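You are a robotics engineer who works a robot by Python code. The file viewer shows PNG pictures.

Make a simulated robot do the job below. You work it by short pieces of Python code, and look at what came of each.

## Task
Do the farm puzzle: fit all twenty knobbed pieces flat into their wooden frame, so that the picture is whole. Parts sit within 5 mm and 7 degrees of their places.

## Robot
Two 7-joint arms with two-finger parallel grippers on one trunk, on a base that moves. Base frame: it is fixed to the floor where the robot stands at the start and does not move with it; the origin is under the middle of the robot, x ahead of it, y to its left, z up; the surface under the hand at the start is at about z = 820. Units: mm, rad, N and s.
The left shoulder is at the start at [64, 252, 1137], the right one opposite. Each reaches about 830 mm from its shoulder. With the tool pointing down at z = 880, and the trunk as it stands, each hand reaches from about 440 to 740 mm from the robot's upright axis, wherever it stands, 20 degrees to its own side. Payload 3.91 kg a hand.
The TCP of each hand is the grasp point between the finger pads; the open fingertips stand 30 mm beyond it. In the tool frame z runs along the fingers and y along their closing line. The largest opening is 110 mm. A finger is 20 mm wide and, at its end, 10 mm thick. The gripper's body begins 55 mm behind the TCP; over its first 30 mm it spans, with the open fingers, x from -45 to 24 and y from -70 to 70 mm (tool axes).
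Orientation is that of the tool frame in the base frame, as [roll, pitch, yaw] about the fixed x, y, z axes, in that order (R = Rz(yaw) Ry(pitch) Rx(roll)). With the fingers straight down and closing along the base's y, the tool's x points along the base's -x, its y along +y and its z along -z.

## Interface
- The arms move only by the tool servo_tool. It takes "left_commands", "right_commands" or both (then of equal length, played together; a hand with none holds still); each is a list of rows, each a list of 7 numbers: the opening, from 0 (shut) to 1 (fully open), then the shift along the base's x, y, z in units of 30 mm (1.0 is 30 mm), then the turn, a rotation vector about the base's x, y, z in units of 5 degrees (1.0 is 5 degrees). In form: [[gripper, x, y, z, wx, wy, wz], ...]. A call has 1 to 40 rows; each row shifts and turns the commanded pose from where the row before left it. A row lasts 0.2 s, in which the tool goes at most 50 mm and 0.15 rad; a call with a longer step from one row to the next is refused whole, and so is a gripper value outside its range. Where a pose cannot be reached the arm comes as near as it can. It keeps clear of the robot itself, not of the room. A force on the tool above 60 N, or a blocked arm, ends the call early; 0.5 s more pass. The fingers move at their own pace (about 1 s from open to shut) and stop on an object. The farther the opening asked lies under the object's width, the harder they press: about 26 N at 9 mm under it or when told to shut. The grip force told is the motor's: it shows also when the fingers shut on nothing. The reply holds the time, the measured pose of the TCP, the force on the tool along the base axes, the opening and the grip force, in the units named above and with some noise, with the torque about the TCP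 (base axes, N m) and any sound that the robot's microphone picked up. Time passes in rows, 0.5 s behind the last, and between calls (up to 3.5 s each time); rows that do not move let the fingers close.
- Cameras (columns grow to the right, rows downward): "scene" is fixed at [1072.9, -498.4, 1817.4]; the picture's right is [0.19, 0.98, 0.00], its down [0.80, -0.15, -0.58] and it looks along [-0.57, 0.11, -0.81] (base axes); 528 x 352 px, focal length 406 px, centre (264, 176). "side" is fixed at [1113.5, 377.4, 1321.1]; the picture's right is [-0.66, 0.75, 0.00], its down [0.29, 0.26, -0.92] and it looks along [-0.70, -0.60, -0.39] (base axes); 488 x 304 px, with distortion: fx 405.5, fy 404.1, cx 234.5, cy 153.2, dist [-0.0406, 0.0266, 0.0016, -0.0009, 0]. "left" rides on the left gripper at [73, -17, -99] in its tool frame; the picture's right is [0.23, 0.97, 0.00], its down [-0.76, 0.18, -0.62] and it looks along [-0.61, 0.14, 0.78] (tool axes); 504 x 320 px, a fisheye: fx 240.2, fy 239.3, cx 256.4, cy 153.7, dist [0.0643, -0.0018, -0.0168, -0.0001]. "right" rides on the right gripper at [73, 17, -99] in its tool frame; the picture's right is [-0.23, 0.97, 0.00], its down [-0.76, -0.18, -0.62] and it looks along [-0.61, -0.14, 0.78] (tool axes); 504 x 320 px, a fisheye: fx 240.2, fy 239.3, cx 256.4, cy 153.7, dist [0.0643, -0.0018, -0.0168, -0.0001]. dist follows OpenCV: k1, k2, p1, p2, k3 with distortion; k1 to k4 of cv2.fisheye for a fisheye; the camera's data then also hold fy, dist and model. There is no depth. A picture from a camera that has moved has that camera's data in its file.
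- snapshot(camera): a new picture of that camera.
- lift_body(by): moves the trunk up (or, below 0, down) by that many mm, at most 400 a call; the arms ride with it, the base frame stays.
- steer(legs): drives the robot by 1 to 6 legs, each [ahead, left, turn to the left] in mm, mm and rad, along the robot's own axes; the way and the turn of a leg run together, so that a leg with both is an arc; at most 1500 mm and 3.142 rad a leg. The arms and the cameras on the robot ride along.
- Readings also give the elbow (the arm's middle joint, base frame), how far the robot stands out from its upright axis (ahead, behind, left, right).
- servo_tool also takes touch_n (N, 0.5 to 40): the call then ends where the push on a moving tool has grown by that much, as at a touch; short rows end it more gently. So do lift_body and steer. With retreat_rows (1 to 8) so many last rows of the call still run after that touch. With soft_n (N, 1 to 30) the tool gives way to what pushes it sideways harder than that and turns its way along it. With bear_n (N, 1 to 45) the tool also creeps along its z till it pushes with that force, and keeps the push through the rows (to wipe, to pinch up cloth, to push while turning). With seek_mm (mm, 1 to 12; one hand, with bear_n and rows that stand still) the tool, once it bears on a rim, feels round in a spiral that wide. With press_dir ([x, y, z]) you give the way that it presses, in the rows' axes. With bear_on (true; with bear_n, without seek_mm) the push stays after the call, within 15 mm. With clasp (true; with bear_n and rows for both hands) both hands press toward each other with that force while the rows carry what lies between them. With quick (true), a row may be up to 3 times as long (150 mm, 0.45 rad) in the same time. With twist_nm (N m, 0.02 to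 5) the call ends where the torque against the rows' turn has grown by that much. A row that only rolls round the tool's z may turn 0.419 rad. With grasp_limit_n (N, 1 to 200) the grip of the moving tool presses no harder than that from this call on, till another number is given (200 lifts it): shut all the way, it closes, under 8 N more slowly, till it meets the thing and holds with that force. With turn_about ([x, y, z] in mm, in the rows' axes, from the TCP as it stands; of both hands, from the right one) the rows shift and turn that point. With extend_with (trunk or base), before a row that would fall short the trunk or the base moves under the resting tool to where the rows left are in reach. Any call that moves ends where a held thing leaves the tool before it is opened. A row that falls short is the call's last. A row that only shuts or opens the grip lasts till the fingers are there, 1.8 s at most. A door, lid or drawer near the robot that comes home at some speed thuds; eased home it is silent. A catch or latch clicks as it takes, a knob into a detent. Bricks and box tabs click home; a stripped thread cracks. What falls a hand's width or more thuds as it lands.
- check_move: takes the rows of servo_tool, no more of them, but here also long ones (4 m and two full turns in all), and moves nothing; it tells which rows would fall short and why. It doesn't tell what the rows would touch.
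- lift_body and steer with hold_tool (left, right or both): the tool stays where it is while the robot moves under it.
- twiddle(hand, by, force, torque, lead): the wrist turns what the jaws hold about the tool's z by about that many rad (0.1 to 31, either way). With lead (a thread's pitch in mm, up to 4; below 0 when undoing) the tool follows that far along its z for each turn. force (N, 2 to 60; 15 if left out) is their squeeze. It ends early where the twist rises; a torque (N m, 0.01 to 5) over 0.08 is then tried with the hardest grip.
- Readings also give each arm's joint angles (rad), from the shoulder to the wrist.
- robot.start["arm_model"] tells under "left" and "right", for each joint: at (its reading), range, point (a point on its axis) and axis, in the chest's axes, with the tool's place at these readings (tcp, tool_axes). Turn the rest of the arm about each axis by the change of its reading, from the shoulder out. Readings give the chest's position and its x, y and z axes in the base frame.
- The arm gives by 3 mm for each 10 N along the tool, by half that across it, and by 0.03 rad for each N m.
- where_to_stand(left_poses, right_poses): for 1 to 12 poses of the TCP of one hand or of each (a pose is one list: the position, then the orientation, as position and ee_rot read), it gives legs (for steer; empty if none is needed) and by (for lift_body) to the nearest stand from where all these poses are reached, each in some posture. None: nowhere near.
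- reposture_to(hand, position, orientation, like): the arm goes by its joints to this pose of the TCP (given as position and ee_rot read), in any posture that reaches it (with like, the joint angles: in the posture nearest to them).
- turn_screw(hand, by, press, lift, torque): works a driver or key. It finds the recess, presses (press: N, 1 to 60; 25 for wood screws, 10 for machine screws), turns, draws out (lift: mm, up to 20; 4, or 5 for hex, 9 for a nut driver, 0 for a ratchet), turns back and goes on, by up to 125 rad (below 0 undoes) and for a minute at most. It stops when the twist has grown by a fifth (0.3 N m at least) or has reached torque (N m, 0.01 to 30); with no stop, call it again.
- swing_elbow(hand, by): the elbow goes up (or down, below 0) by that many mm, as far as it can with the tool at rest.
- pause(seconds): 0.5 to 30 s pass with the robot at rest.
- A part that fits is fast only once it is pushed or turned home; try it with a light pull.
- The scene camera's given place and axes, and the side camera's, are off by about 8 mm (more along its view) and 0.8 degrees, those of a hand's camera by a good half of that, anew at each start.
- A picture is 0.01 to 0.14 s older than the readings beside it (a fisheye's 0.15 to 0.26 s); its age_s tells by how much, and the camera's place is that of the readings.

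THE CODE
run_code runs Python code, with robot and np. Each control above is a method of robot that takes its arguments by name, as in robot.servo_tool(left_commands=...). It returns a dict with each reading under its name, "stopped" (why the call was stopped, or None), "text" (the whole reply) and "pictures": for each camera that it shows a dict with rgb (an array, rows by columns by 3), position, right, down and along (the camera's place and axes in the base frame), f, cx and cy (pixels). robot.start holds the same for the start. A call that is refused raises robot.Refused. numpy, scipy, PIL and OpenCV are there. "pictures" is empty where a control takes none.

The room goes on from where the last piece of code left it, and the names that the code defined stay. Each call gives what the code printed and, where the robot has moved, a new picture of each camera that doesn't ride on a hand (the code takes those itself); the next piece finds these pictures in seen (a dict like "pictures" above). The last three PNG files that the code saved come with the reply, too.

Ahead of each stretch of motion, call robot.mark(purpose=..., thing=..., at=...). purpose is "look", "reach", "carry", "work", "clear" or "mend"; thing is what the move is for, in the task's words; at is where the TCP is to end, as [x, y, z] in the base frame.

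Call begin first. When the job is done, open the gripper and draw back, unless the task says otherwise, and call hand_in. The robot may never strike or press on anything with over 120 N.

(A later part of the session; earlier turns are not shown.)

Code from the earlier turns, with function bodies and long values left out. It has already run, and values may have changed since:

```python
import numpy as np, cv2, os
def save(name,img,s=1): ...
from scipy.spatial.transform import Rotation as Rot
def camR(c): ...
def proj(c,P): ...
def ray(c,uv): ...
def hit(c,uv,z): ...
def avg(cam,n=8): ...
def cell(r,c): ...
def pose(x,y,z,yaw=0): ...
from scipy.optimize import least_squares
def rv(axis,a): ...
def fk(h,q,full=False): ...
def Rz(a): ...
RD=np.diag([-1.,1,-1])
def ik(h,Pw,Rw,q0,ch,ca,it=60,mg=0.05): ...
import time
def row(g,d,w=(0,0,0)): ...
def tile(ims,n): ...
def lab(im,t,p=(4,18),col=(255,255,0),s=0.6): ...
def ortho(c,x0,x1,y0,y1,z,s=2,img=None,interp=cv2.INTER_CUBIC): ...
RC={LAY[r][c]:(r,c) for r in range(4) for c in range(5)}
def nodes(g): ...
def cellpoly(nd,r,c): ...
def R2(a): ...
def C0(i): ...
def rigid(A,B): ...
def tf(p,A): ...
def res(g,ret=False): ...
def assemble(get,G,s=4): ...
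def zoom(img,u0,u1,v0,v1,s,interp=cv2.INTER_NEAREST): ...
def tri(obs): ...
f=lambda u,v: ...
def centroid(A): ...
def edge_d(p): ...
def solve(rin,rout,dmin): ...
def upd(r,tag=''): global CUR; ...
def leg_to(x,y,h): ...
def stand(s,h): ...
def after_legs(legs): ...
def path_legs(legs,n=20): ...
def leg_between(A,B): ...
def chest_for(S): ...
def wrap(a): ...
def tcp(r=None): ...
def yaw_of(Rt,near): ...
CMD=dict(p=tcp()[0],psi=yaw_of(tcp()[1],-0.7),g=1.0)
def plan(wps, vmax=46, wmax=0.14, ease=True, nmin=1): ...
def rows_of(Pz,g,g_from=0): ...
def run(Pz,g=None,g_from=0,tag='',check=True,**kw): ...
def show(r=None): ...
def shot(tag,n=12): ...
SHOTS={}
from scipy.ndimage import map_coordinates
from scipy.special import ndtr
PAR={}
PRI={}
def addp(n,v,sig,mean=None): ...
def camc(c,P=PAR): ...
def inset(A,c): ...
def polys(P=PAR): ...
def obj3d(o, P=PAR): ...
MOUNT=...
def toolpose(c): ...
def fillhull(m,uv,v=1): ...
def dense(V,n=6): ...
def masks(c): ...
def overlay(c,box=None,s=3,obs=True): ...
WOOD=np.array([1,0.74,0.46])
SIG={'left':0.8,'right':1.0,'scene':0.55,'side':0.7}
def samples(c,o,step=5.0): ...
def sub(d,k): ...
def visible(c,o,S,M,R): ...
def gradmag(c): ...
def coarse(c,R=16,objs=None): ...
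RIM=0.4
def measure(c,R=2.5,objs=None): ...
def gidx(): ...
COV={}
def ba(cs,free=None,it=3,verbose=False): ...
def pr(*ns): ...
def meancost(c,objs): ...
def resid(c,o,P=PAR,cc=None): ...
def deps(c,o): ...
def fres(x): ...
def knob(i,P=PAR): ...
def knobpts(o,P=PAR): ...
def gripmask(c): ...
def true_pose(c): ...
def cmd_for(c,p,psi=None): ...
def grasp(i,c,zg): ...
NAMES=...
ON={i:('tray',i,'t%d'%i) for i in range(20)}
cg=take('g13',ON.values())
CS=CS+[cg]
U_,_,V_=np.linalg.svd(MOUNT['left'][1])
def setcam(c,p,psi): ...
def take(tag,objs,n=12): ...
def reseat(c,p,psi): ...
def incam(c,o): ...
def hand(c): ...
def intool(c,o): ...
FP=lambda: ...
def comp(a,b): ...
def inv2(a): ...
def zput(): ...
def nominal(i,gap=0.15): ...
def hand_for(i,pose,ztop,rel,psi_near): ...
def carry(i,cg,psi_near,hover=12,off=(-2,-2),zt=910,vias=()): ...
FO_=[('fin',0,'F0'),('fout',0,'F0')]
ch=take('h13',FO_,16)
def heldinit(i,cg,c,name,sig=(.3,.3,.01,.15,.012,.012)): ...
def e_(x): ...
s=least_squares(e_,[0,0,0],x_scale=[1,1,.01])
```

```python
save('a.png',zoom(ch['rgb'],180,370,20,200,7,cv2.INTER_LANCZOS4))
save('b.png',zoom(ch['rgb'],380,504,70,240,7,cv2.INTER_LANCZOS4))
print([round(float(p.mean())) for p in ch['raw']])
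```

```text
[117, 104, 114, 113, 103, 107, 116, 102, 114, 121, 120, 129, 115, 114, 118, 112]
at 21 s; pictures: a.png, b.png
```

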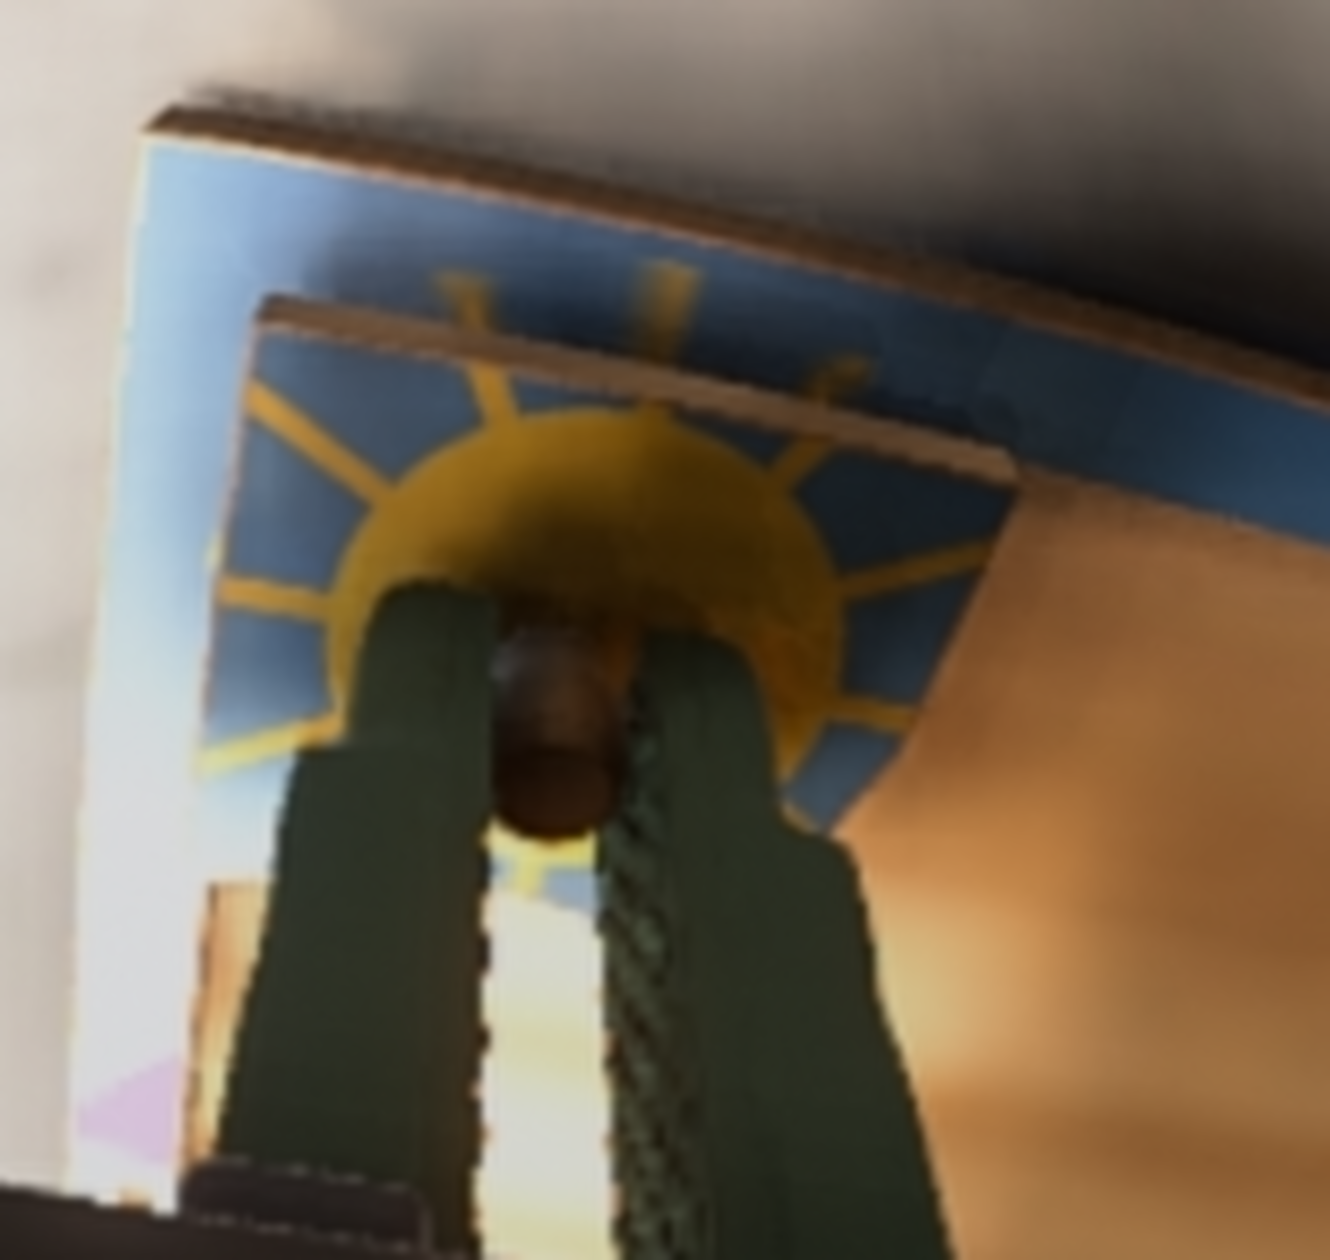

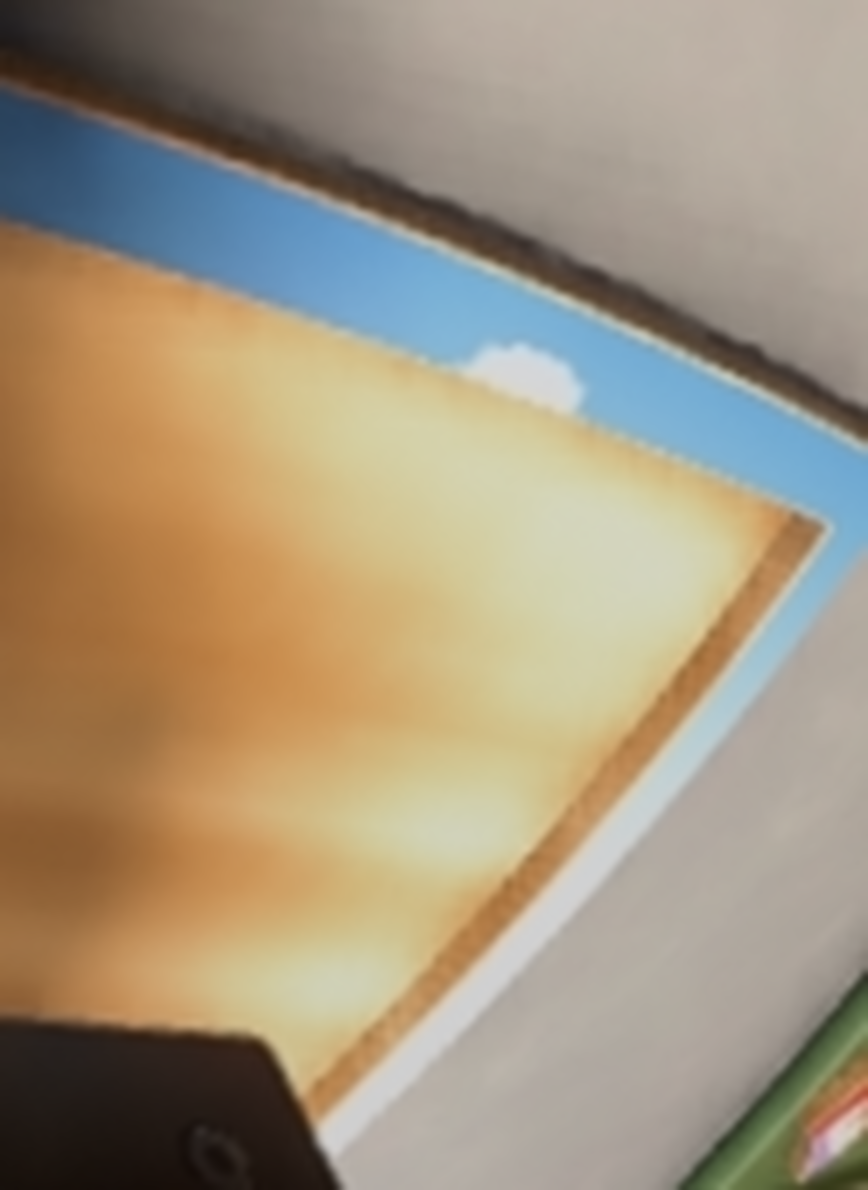

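```python
def _fit(I,s,ds,R,regs,lo,hi,lam,mu):
    # regs(x) -> list of (weight array, colour or None for free rgb)
    x=s[None]-ds[:,None]; rg=regs(x); nc=sum(3 if col is None else 1 for _,col in rg); A=np.zeros((len(ds),len(s),3,nc)); k=0
    for wgt,col in rg:
        if col is None:
            for q in range(3): A[:,:,q,k+q]=wgt
            k+=3
        else: A[...,k]=wgt[...,None]*col; k+=1
    wt=np.clip((x-lo)*2,0,1)*np.clip((hi-x)*2,0,1); sw=np.sqrt(wt)[...,None]
    A=(A*sw[...,None]).reshape(len(ds),-1,nc); b=(I[None]*sw).reshape(len(ds),-1); lam=np.array(lam)+1e-6; mu=np.array(mu,float)
    At=A.transpose(0,2,1); xs=np.linalg.solve(At@A+np.diag(lam),(At@b[...,None]+(lam*mu)[:,None]))
    e=(((A@xs)[...,0]-b)**2).sum(1)+(lam*(xs[...,0]-mu)**2).sum(1)
    Im=(wt/wt.sum(1,keepdims=True))@I; var=(wt[...,None]*(I[None]-Im[:,None])**2).sum((1,2))
    cost=np.log(e+100)-np.log(var+100)+0.5*(ds/R)**2; k=int(np.argmin(cost))
    if k==0 or k==len(ds)-1 or cost[k]>-0.9: return None
    cu=cost[k-1]-2*cost[k]+cost[k+1]; d=ds[k]+0.25*(cost[k-1]-cost[k+1])/(2*cu); con=2*np.sqrt(var[k]/wt[k].sum())
    return d,np.sqrt(0.16**2+0.25/max(cu/0.0625,1e-3)+(9/con)**2)
def woodcol(l):
    t=np.clip((l-190)/60,0,1); return np.array([1,0.74,0.46])*(1-t)+np.array([1,0.93,0.72])*t
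def measure(c,R=2.5,objs=None):
    M=masks(c); sg=SIG[c['name']]; img=np.asarray(c['rgb'],np.float32); c.setdefault('ob',{})
    if objs is None: c['ob']={}
    for o in objs or c['objs']:
        c['ob'].pop(o,None); S=samples(c,o)
        if S is None: continue
        ok=visible(c,o,S,M,2.0)
        if c.get('filt'): ok&=c['filt'](c,o,S)
        if ok.sum()<2: continue
        S=sub(S,ok); n=len(S['E']); ds=np.arange(-R,R+.01,0.25); out=[]
        for j in range(n):
            w=max(S['ws'][j],0); rim=(RIM if o[0]!='fout' else 0.6)*S['sc'][j]; mg=3*sg+0.2
            s=np.arange(-rim-R-mg,w+R+mg,0.5); a=np.linspace(-.42,.42,5)*S['ln'][j]
            p=S['uv'][j]+s[:,None,None]*S['n'][j]+a[None,:,None]*S['t'][j]
            I=cv2.remap(img,p[...,0].astype(np.float32),p[...,1].astype(np.float32),cv2.INTER_CUBIC,borderMode=cv2.BORDER_REPLICATE).mean(1)
            lvl=np.clip(I[s<-1.5].max(1).mean()*1.15,70,245); wc=woodcol(lvl); Ph=lambda x:ndtr(x/sg)
            if w<3.6 or c['name']!='left':
                r=_fit(I,s,ds,R,lambda x:[(1-Ph(x+rim),None),(Ph(x-w),None),(Ph(x+rim)-Ph(x),wc),(Ph(x)-Ph(x-w),WOOD)],-rim-mg,w+mg,[0]*6+[.2,.01],[0]*6+[lvl,lvl*.7])
                if r: out.append((j,r[0],1/r[1],0.5 if w>0 else 0))
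            else:
                hw=min(mg,w-1.5); R1=min(R,w/2); d1=np.arange(-R1,R1+.01,.25)
                r=_fit(I,s,d1,R1,lambda x:[(1-Ph(x+rim),None),(Ph(x),None),(Ph(x+rim)-Ph(x),wc)],-rim-mg,hw,[0]*6+[.3],[0]*6+[lvl])
                if r: out.append((j,r[0],0.8/r[1],0))
                r=_fit(I,s-w,d1,R1,lambda x:[(1-Ph(x),None),(Ph(x),None)],-hw,mg,[0]*6,[0]*6)
                if r: out.append((j,r[0],0.8/r[1],1))
        if len(out)<2: continue
        j,d,wt,f_=np.array(out).T; j=j.astype(int)
        c['ob'][o]=dict(E=S['E'][j],U=S['U'][j],m=S['uv'][j]+S['n'][j]*(d+f_*S['ws'][j])[:,None],n=S['n'][j],w=wt*{'left':1,'right':.6,'scene':.7,'side':.5}[c['name']],f=f_)
LOOSE=np.array([3,3,1.5,.004,.004,.006])
for k in('L0','L2','L3','R0','R2','R3','h13'): PRI['e_'+k]=(np.zeros(6),LOOSE.copy())
PRI['m_left']=(PRI['m_left'][0],np.array([2,2,2,.008,.008,.008]))
CS=CS+[ch]; t=time.time()
for R in (2.5,2):
    for c_ in CS: measure(c_,R,[o for o in c_['objs'] if o[0]!='held'])
    ba(CS,None,it=3,verbose=True); heldinit(13,cg,ch,'h13')
pr('m_left','ztray','ins','th','fdim','fz','F0',*['e_'+c_['tag'] for c_ in CS if c_['name']=='left']); print(PAR['G'][:2],COV['G'][:2],time.time()-t)
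oh=ch['objs'][-1]; print(PAR['h13']); measure(ch,2,[oh]); ba([ch],['h13'],verbose=True); pr('h13')
save('a.png',overlay(ch,(170,504,20,240),4.5))
```

```text
L0 156 mad 0.12 mean -0.08 | L2 278 mad 0.12 mean -0.04 | L3 198 mad 0.07 mean -0.05 | pre13 348 mad 0.12 mean 0.01 | R0 210 mad 0.14 mean 0.00 | R2 221 mad 0.12 mean 0.01 | R3 66 mad 0.14 mean -0.05 | SC0 154 mad 0.10 mean 0.01 | g13 379 mad 0.14 mean 0.04 | h13 142 mad 0.10 mean -0.00 | 
L0 155 mad 0.11 mean -0.07 | L2 276 mad 0.10 mean -0.03 | L3 199 mad 0.07 mean -0.05 | pre13 342 mad 0.10 mean 0.00 | R0 208 mad 0.15 mean 0.01 | R2 215 mad 0.11 mean 0.02 | R3 66 mad 0.15 mean -0.04 | SC0 158 mad 0.11 mean 0.01 | g13 386 mad 0.14 mean 0.03 | h13 141 mad 0.10 mean 0.00 | 
m_left [-0.3343  1.7779  0.7868  0.002  -0.0027  0.0042] +- [9.2550e-01 1.2827e+00 1.4462e+00 1.2000e-03 1.9000e-03 2.2000e-03]
ztray [829.979] +- [1.783]
ins [0.233] +- [0.183]
th [7.905] +- [0.058]
fdim [299.99  212.722  15.744  15.21 ] +- [0.876 0.616 0.179 0.091]
fz [833.194   7.587  12.769] +- [1.848 0.165 0.292]
F0 [ 5.62944e+02 -2.72670e+01 -4.44000e-01] +- [1.402 1.314 0.003]
e_L0 [-2.5027e+00 -1.4955e+00 -7.7270e-01  1.0000e-03  9.0000e-04 -2.6000e-03] +- [1.4087e+00 1.3499e+00 7.4960e-01 1.3000e-03 1.6000e-03 1.5000e-03]
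e_L2 [-2.6620e-01 -2.1354e+00  9.2490e-01  1.7000e-03  1.2000e-03 -3.0000e-04] +- [0.8777 0.8532 0.5801 0.0011 0.0013 0.0013]
e_L3 [ 1.1708e+00 -1.0444e+00  7.1700e-01  3.1000e-03  8.0000e-04  1.0000e-04] +- [0.977  1.041  0.6712 0.0013 0.0014 0.0014]
e_pre13 [ 6.228e-01  5.419e-01 -2.192e-01  0.000e+00  1.200e-03  3.000e-04] +- [0.4762 0.4733 0.3266 0.001  0.001  0.0013]
e_g13 [ 1.704e-01 -6.912e-01 -2.560e-02 -7.000e-04 -1.100e-03  3.000e-04] +- [0.4739 0.4711 0.3437 0.001  0.001  0.0013]
e_h13 [ 5.8214e+00 -1.3340e+00  1.0501e+00  1.3000e-03  1.9000e-03 -5.7000e-03] +- [2.1360e+00 2.0935e+00 8.4580e-01 2.9000e-03 2.0000e-03 1.8000e-03]
[299.2942904  211.41564645] [1.84908574 1.47483814] 12.981122493743896
[ 6.92286108e+02  4.41781647e+01 -4.51610129e-01  8.54176354e+02
  9.21489764e-04  7.17167452e-04]
h13 204 mad 0.13 mean 0.01 | 
h13 [ 6.92119e+02  4.40130e+01 -4.58000e-01  8.53933e+02  2.70000e-02
 -1.10000e-02] +- [0.056 0.055 0.003 0.127 0.006 0.007]
at 21 s; pictures: a.png
```

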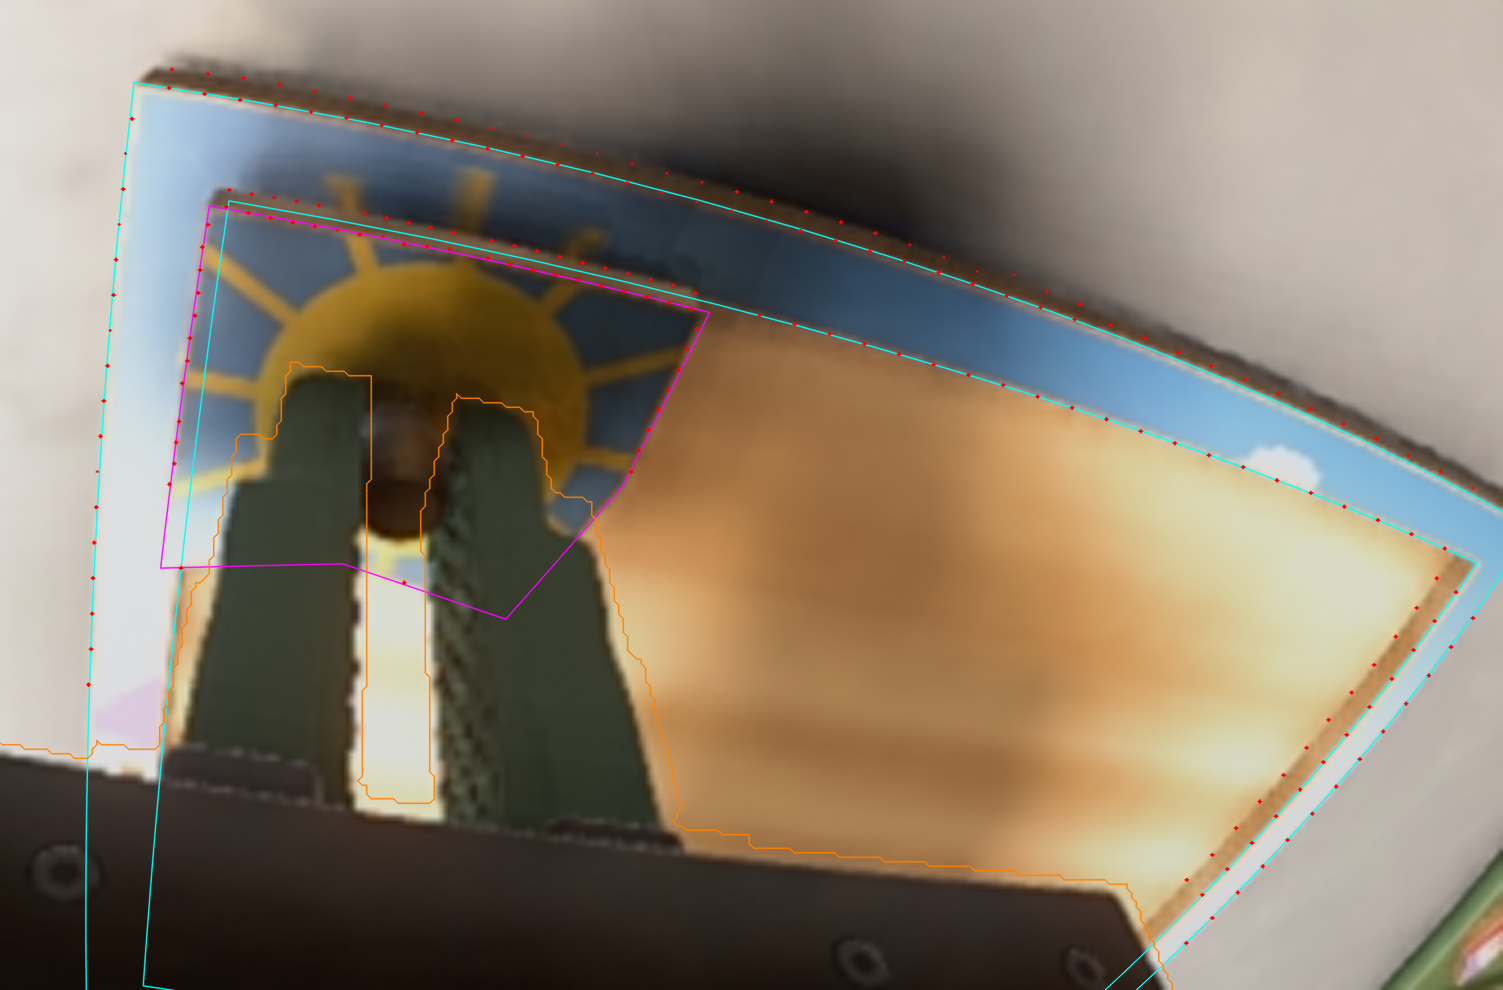

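```python
def slip(i,cg,c):
    # texture shift of the held piece between two pictures, in patches
    cc=camc(cg); V,dn=obj3d(('tray',i,'g%d'%i)); m=np.zeros((320,504),np.uint8); cv2.fillPoly(m,[np.round(proj(cc,dense(V))*8).astype(np.int32)],1,shift=3)
    m=cv2.erode(m,np.ones((5,5),np.uint8))&(1-cv2.dilate(masks(cg)[0],np.ones((5,5),np.uint8)))
    def ft(I):
        I=np.log(cv2.GaussianBlur(np.asarray(I,np.float32),(0,0),0.8)+12); return I-I.mean(2,keepdims=True)
    A=ft(cg['rgb']);B=ft(c['rgb']); hp=lambda I:I-cv2.GaussianBlur(I,(0,0),3); A=hp(A);B=hp(B)
    v,u=np.nonzero(m); gx=(cv2.Sobel(A,cv2.CV_32F,1,0)/8)[v,u]; gy=(cv2.Sobel(A,cv2.CV_32F,0,1)/8)[v,u]; uc,vc=u.mean(),v.mean(); x=np.zeros(3)
    for _ in range(6):
        uu=u+x[0]-x[2]*(v-vc); vv=v+x[1]+x[2]*(u-uc); Bs=np.stack([map_coordinates(B[...,k],[vv,uu],order=1) for k in range(3)],1); a=A[v,u]; g=(a*Bs).sum()/(Bs*Bs).sum()
        J=np.stack([gx,gy,-gx*(v-vc)[:,None]+gy*(u-uc)[:,None]],-1).reshape(-1,3); x-=np.linalg.solve(J.T@J+np.diag([1e-3,1e-3,1]),J.T@(g*Bs-a).ravel())
    return x.round(3),round(float(np.corrcoef(a.ravel(),Bs.ravel())[0,1]),2)
print('slip px',slip(13,cg,ch))
heldinit(13,cg,ch,'h13',(.15,.15,.004,.1,.003,.003)); print(PAR['h13']); ba([ch],['h13']); pr('h13')
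def relpose(name): p=PAR[name]; return comp(inv2(FP()),p[:3])
def move_for(i,c,hname,pose_f,ztop):
    # command that takes the held piece from its seen pose to pose_f (frame axes)
    h=PAR[hname]; tgt=comp(FP(),pose_f); dth=wrap(tgt[2]-h[2]); T,ps=hand(c)
    Tn=tgt[:2]+R2(dth)@(T[:2]-h[:2]); return c['cmd']+np.r_[Tn-T[:2],ztop-h[3],dth]
print('now',relpose('h13'),'nominal',nominal(13),'above top',PAR['h13'][3]-PAR['th'][0]-PAR['fz'][0])
def lower(i,c,hname,pose_f,clear=1.8,touch=3):
    th=PAR['th'][0]; ztop=PAR['fz'][0]; a=move_for(i,c,hname,pose_f,ztop+th+3.0); b=move_for(i,c,hname,pose_f,zput()+clear)
    now=np.r_[CMD['p'],CMD['psi']]; n=max(2,int(np.ceil(np.linalg.norm((a-now)[:3])/4.5))); Pz=[]
    for k in range(1,n+1):
        u=k/n; p=now+(a-now)*min(1,1-(1-u)**2); p[2]=now[2]+(a[2]-now[2])*u; Pz.append(p)
    m=max(1,int(np.ceil((a[2]-b[2])/2.4))); Pz+=[a+(b-a)*k/m for k in range(1,m+1)]
    robot.mark(purpose='carry',thing=NAMES[i]+' piece down into its place',at=[float(v) for v in b[:3]])
    r=run(np.array(Pz),tag='lower%d'%i,touch_n=touch); show(); return r
p=nominal(13); p[:2]+=[-1.5,-1.5]
r=lower(13,ch,'h13',p,2.0)
def follow(c,prev,sig=(.4,.4,.3,.002,.002,.002)):
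    n='e_'+c['tag']; PAR[n]=PAR['e_'+prev['tag']].copy(); PRI[n]=(PAR[n].copy(),np.array(sig,float))
cl=take('l13',FO_,16); follow(cl,ch); cl['objs']=FO_+[heldinit(13,cg,cl,'l13')]
save('a.png',overlay(cl,(170,504,20,240),4.5)); save('b.png',zoom(cl['rgb'],180,370,20,200,7,cv2.INTER_LANCZOS4))
```

```text
slip px (array([-0.014, -0.044, -0.001]), 0.97)
[ 6.92286108e+02  4.41781647e+01 -4.51610129e-01  8.54176354e+02
  9.21489764e-04  7.17167452e-04]
h13 [ 6.92198e+02  4.40670e+01 -4.50000e-01  8.54061e+02  4.00000e-03
  0.00000e+00] +- [0.047 0.05  0.002 0.092 0.003 0.003]
now [ 8.61146049e+01  1.19914903e+02 -6.74468644e-03] nominal [ 80.23607547 118.83054993   0.        ] above top 12.961236417820714
tcp [679.8  47.8 868.3] psi 2.6966 tilt [-0.0047 -0.0006] | cmd [679.13  46.75 867.54] 2.6933 F [-0.3, 0.4, 0.4] open 11.7 26.2 q [ 1.74  1.65 -1.61  0.95 -1.35  1.31 -0.46]
at 23 s; pictures: scene, side, a.png, b.png
```

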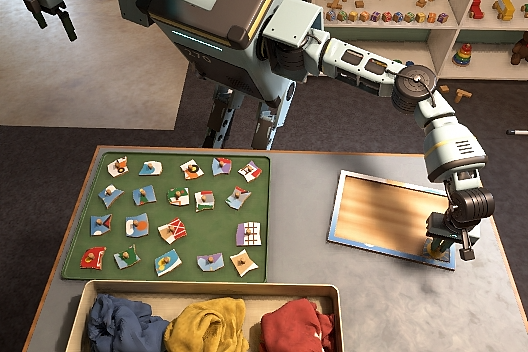

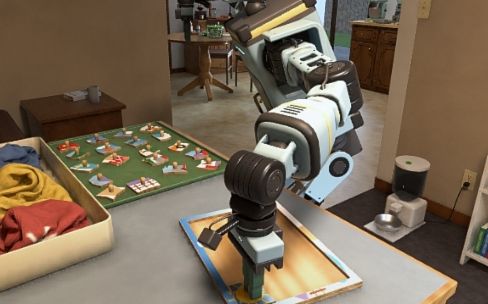

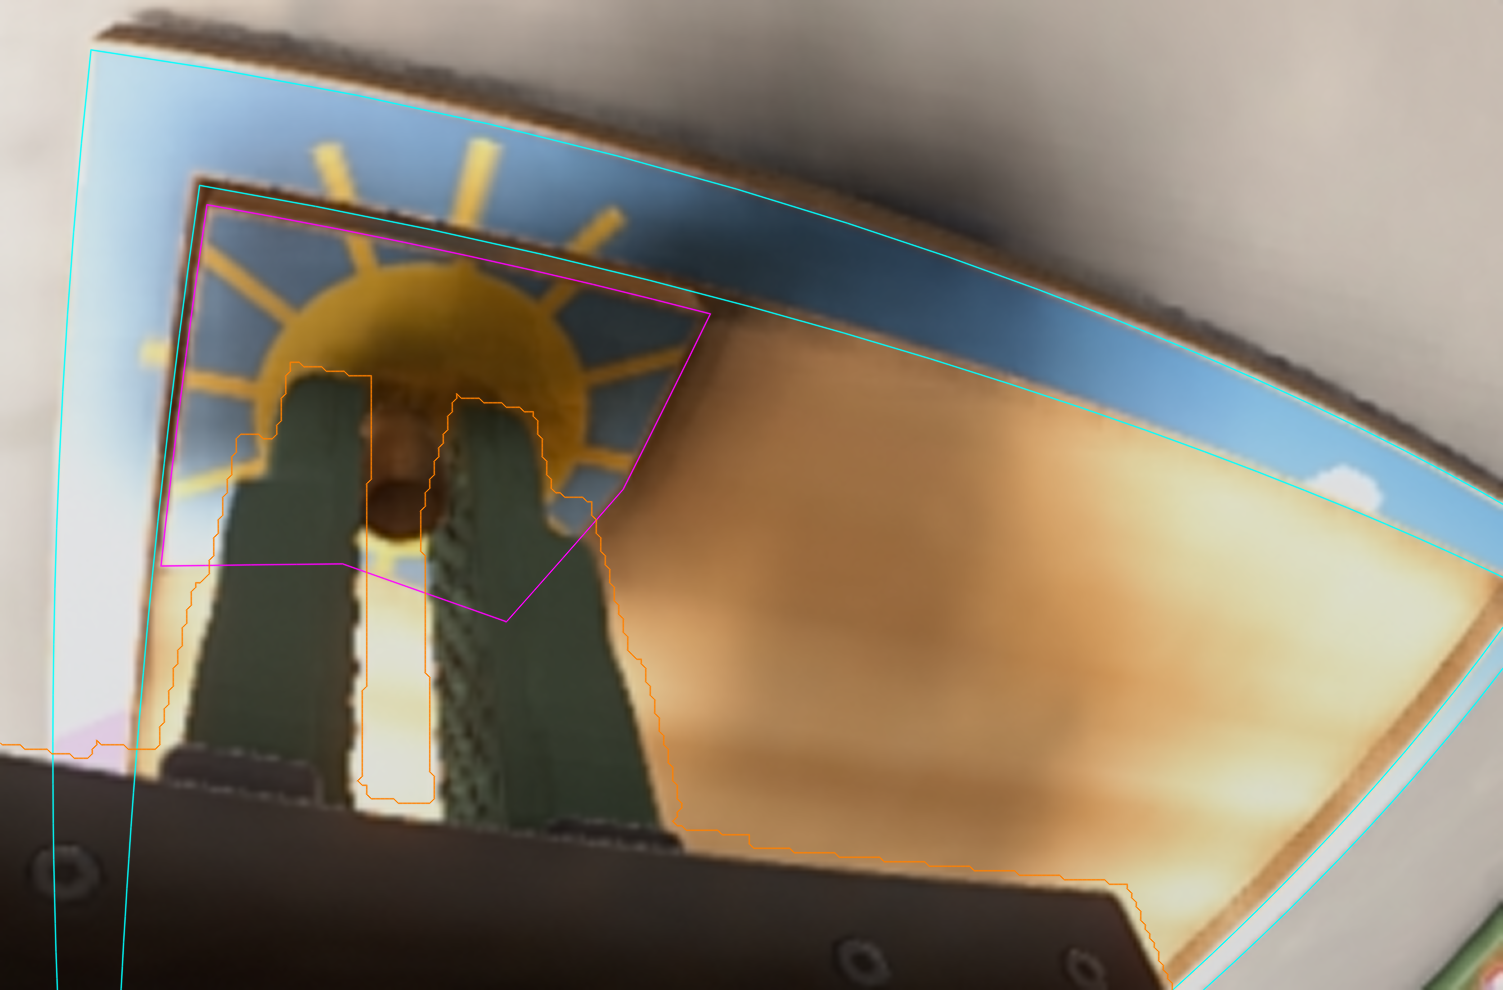

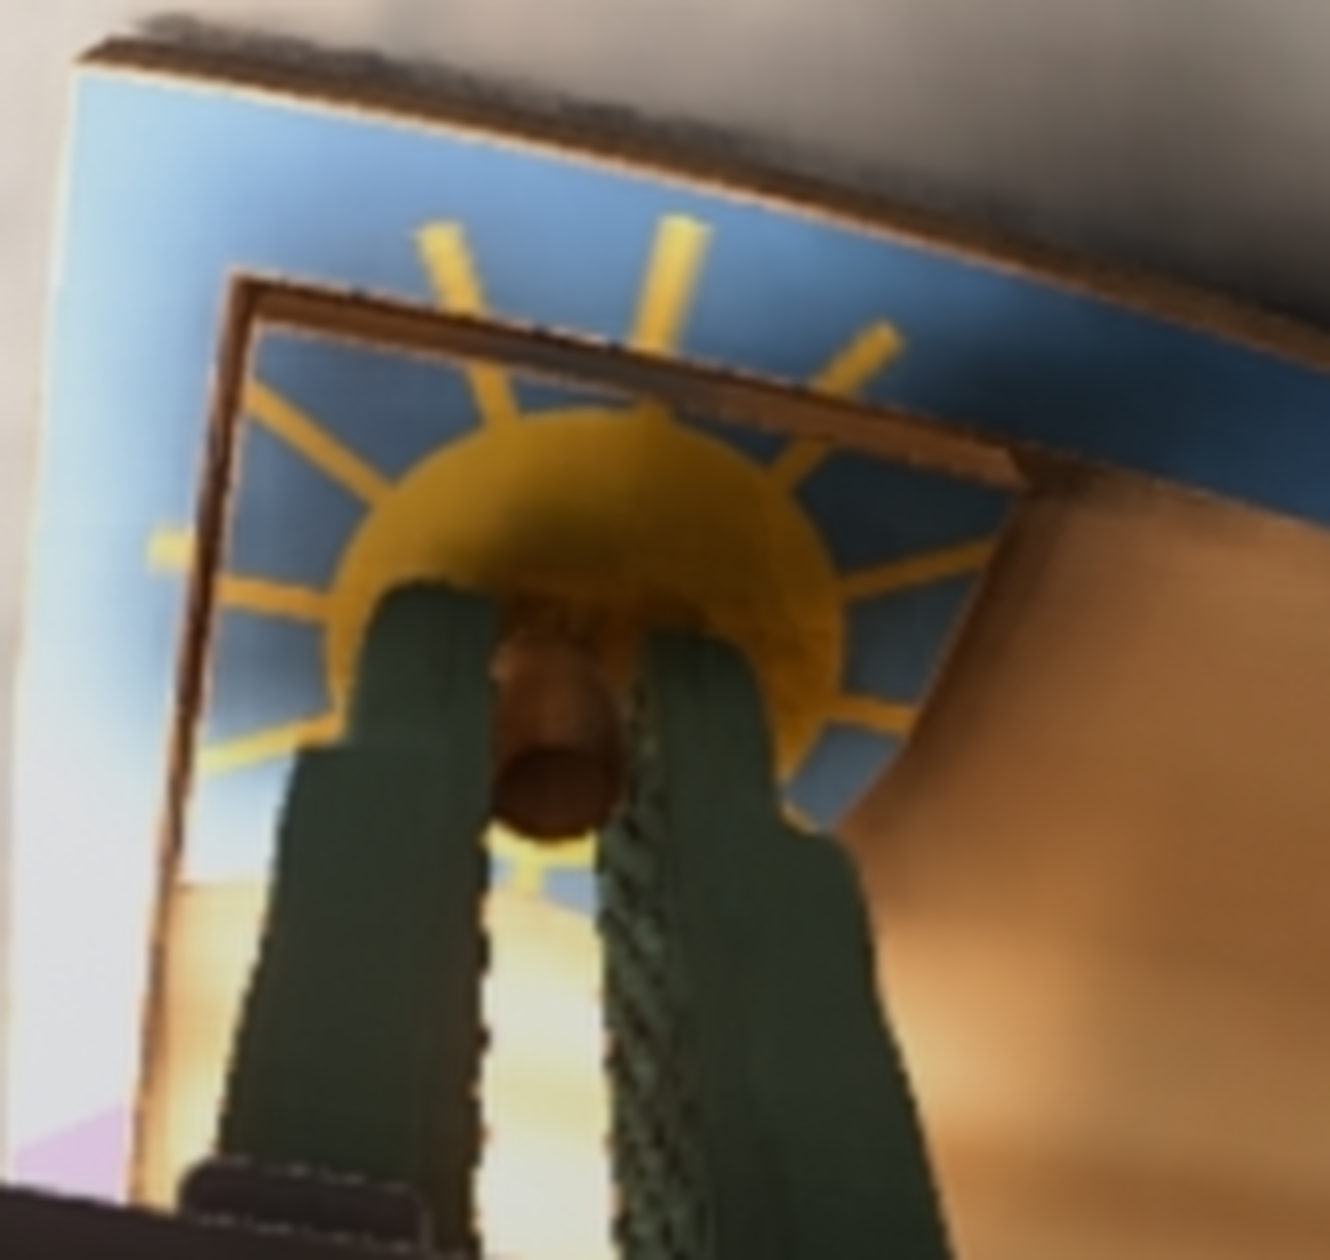

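```python
def rep_rot(c): return Rot.from_matrix(camR(c['rep']).T@camR(c)).as_rotvec()
def rep_pos(c): return np.asarray(c['rep']['position'])-c['position']
for k in('pre13','g13','h13','l13'): print(k,rep_pos(SHOTS[k]).round(2),rep_rot(SHOTS[k]).round(4),(SHOTS[k]['tcp'][0]-SHOTS[k]['cmd'][:3]).round(2),PAR['e_'+k].round(4))
def follow(c,prev,sig=(.7,.7,.5,.0025,.0025,.002)):
    n='e_'+c['tag']; e=PAR['e_'+prev['tag']].copy(); dw=rep_rot(c)-rep_rot(prev); dw[2]=0
    e[3:]+=dw; e[:3]+=np.cross(dw,c['position']-c['cmd'][:3]); PAR[n]=e; PRI[n]=(e.copy(),np.array(sig,float))
follow(cl,ch)
HS=(.12,.12,.004,.1,.003,.003)
for R in (3,2,1.5):
    heldinit(13,cg,cl,'l13',HS); measure(cl,R,FO_); ba([cl],['e_l13'],verbose=True)
print(PRI['e_l13'][0].round(4)); pr('e_l13')
heldinit(13,cg,cl,'l13',HS); print(slip(13,cg,cl)); print('now',relpose('l13'),'nominal',nominal(13),'above floor',PAR['l13'][3]-zput(),PAR['l13'][4:])
print('hand err',hand(cl)[0]-cl['cmd'][:3],hand(ch)[0]-ch['cmd'][:3])
save('a.png',overlay(cl,(175,375,15,200),7))
```

```text
pre13 [ 1.73  1.14 -0.5 ] [-0.0027  0.0019 -0.0016] [ 0.16  0.59 -0.4 ] [ 6.228e-01  5.419e-01 -2.192e-01  0.000e+00  1.200e-03  3.000e-04]
g13 [0.84 0.65 1.77] [-0.0029  0.0012  0.    ] [-0.03 -0.7   1.37] [ 1.704e-01 -6.912e-01 -2.560e-02 -7.000e-04 -1.100e-03  3.000e-04]
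h13 [2.83 0.95 0.32] [-0.0016 -0.0052  0.0006] [1.29 1.08 0.32] [ 5.8214e+00 -1.3340e+00  1.0501e+00  1.3000e-03  1.9000e-03 -5.7000e-03]
l13 [ 1.7   1.12 -1.14] [0.0022 0.0007 0.0009] [0.67 1.05 0.76] [ 5.8214e+00 -1.3340e+00  1.0501e+00  1.3000e-03  1.9000e-03 -5.7000e-03]
l13 135 mad 0.13 mean 0.01 | 
l13 146 mad 0.13 mean 0.04 | 
l13 146 mad 0.12 mean 0.04 | 
[ 6.4017e+00 -1.7137e+00  5.5930e-01  5.1000e-03  7.8000e-03 -5.7000e-03]
e_l13 [ 4.9121e+00 -1.8779e+00  1.1905e+00  4.6000e-03  5.4000e-03 -1.8000e-03] +- [0.1505 0.3043 0.3217 0.0015 0.0012 0.0004]
(array([-0.082, -0.034, -0.   ]), 0.98)
now [7.76420756e+01 1.16510416e+02 2.70507459e-03] nominal [ 80.23607547 118.83054993   0.        ] above floor 2.5546773080039884 [0.004226   0.00417462]
hand err [ 4.40917832 -1.29281136  1.66208203] [ 5.72702877 -0.79282333  1.21291095]
at 23 s; pictures: a.png
```

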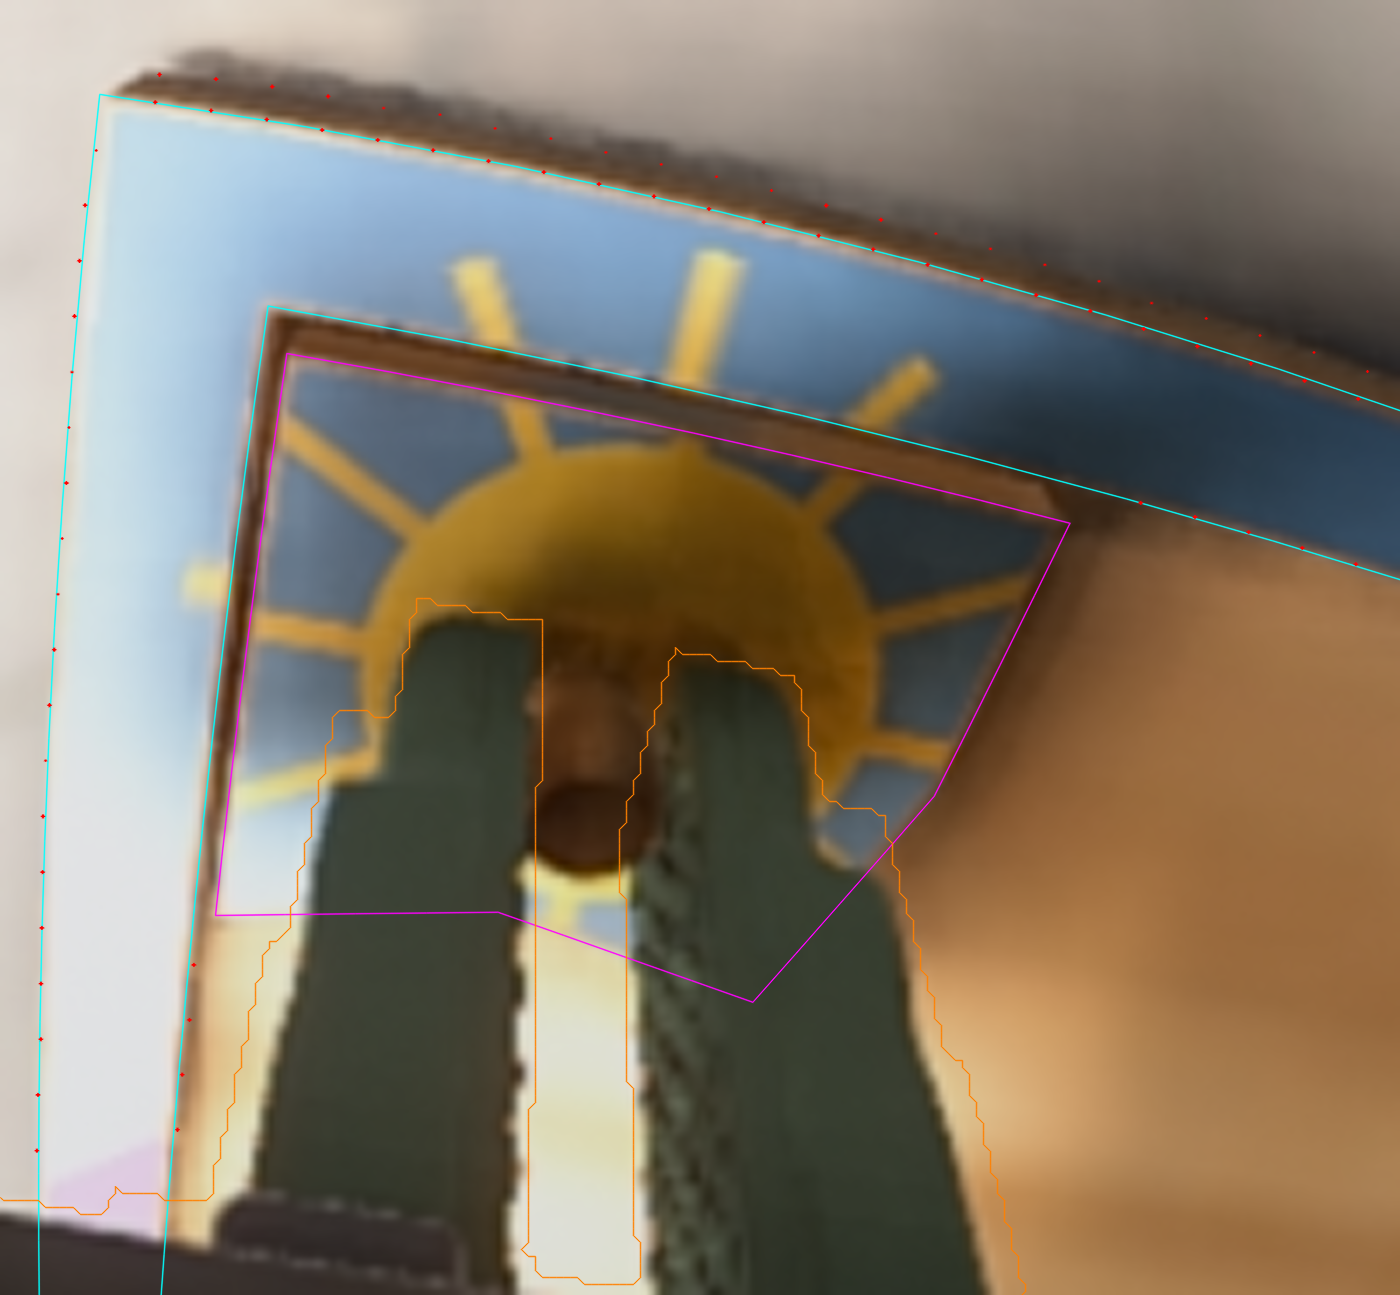

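```python
def rawshift(c):
    g=lambda p:np.log(cv2.cvtColor(p,cv2.COLOR_RGB2GRAY).astype(np.float32)[:150]+10); win=cv2.createHanningWindow((504,150),cv2.CV_32F)
    return [np.round(cv2.phaseCorrelate(g(c['raw'][-1]),g(p),win)[0],2).tolist() for p in c['raw'][:5]]
print(rawshift(ch),rawshift(cl))
def seat(i,c,hname,pose_f,dz=-0.2,n=3):
    b=move_for(i,c,hname,pose_f,zput()+dz); now=np.r_[CMD['p'],CMD['psi']]; Pz=[]
    for k in range(1,n+1):
        u=k/n; p=now+(b-now)*min(1,k/(n-1)); p[2]=now[2]+(b[2]-now[2])*u**1.5; Pz.append(p)
    Pz+=[b,b]
    robot.mark(purpose='work',thing=NAMES[i]+' piece, pushed home against its neighbours',at=[float(v) for v in b[:3]])
    r=run(np.array(Pz),tag='seat%d'%i); show(); return r
p=nominal(13,0.0); seat(13,cl,'l13',p)
def look(tag,i,cg,prev,static):
    c=take(tag,static,16); follow(c,prev); c['objs']=list(static)+[heldinit(i,cg,c,tag,HS)]
    for R in (3,2,1.5):
        heldinit(i,cg,c,tag,HS); measure(c,R,static); ba([c],['e_'+tag])
    heldinit(i,cg,c,tag,HS); r=np.concatenate([resid(c,o) for o in c['ob']])
    print(tag,'n',len(r),'mad %.2f'%np.median(np.abs(r)),'slip',slip(i,cg,c),'rel',(relpose(tag)-nominal(i,0)).round(3),'above floor %.2f'%(PAR[tag][3]-zput()),'tilt',PAR[tag][4:].round(4),'hand err',(hand(c)[0]-c['cmd'][:3]).round(2),'sd',COV['e_'+tag][:3].round(2))
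    return c
cs=look('s13',13,cg,cl,FO_); save('a.png',overlay(cs,(175,375,15,200),7))
```

```text
[[0.01, -0.0], [0.01, 0.01], [-0.01, -0.03], [0.0, -0.01], [-0.03, 0.01]] [[0.0, -0.0], [0.0, 0.01], [0.03, 0.02], [0.01, -0.0], [0.01, 0.0]]
tcp [682.2  46.9 866.9] psi 2.6966 tilt [-0.0047 -0.0006] | cmd [682.67  47.81 864.78] 2.6906 F [-0.9, -0.2, 2.6] open 11.7 26.3 q [ 1.73  1.64 -1.61  0.93 -1.34  1.31 -0.47]
s13 n 147 mad 0.14 slip (array([-0.088, -0.013, -0.001]), 0.98) rel [-0.996 -0.494  0.003] above floor 0.28 tilt [0.0042 0.0027] hand err [ 3.24 -1.32  2.14] sd [0.15 0.3  0.32]
at 24 s; pictures: scene, side, a.png
```

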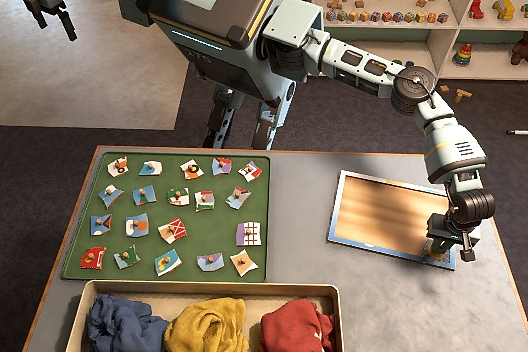

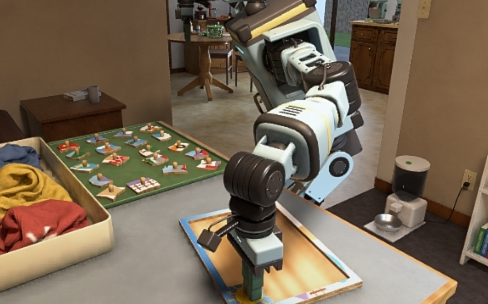

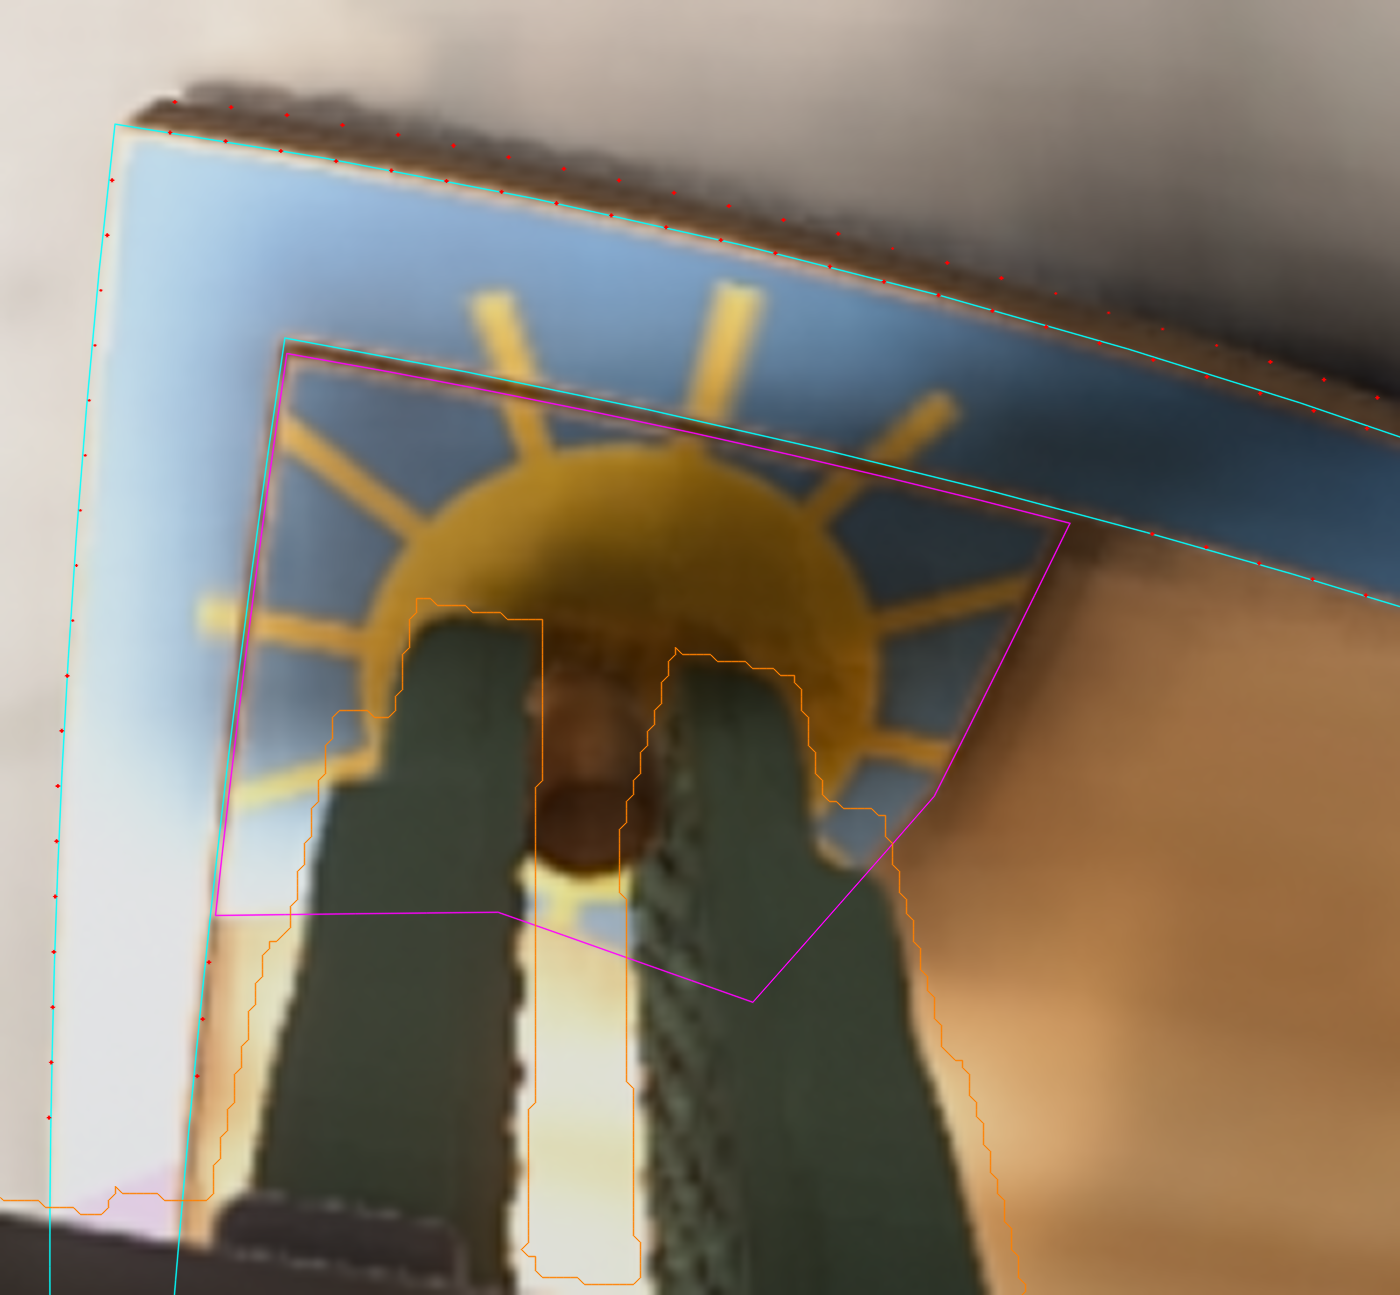

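```python
def nudge(i,dX,dY,dz=0,dth=0,n=1):
    b=np.r_[CMD['p'][:2]+R2(FP()[2])@[dX,dY],CMD['p'][2]+dz,CMD['psi']+dth]; now=np.r_[CMD['p'],CMD['psi']]
    robot.mark(purpose='work',thing=NAMES[i]+' piece, pushed home against its neighbours',at=[float(v) for v in b[:3]])
    r=run(np.array([now+(b-now)*k/n for k in range(1,n+1)]+[b,b,b]),tag='nudge%d'%i); show(); print([l for l in r['text'].split('\n') if 'mean' in l or 'torque' in l]); return r
nudge(13,1.3,0.4,0.2)
cs2=look('s13b',13,cg,cs,FO_); save('a.png',np.hstack([overlay(cs2,(195,345,50,170),6),zoom(cs2['rgb'],195,345,50,170,6,cv2.INTER_CUBIC)**0.85*255**0.15]))
```

```text
tcp [682.9  48.2 866.2] psi 2.6946 tilt [-0.0065  0.0003] | cmd [684.01  47.61 864.98] 2.6906 F [-3.7, 0.2, 1.4] open 11.7 25.8 q [ 1.73  1.63 -1.61  0.92 -1.34  1.31 -0.48]
['left_mean force: [-4.02, -0.12, 2.6]', 'left_wrist_torque: [0.01, 0.02, -0.08]', 'right_mean force: [0.2, 0.23, 0.07]', 'right_wrist_torque: [-0.03, 0.03, 0.02]']
s13b n 147 mad 0.13 slip (array([-0.044,  0.011,  0.   ]), 0.97) rel [-0.264 -0.332  0.002] above floor 0.40 tilt [0.0034 0.0031] hand err [ 2.65 -1.26  2.06] sd [0.15 0.3  0.32]
at 25 s; pictures: scene, side, a.png
```

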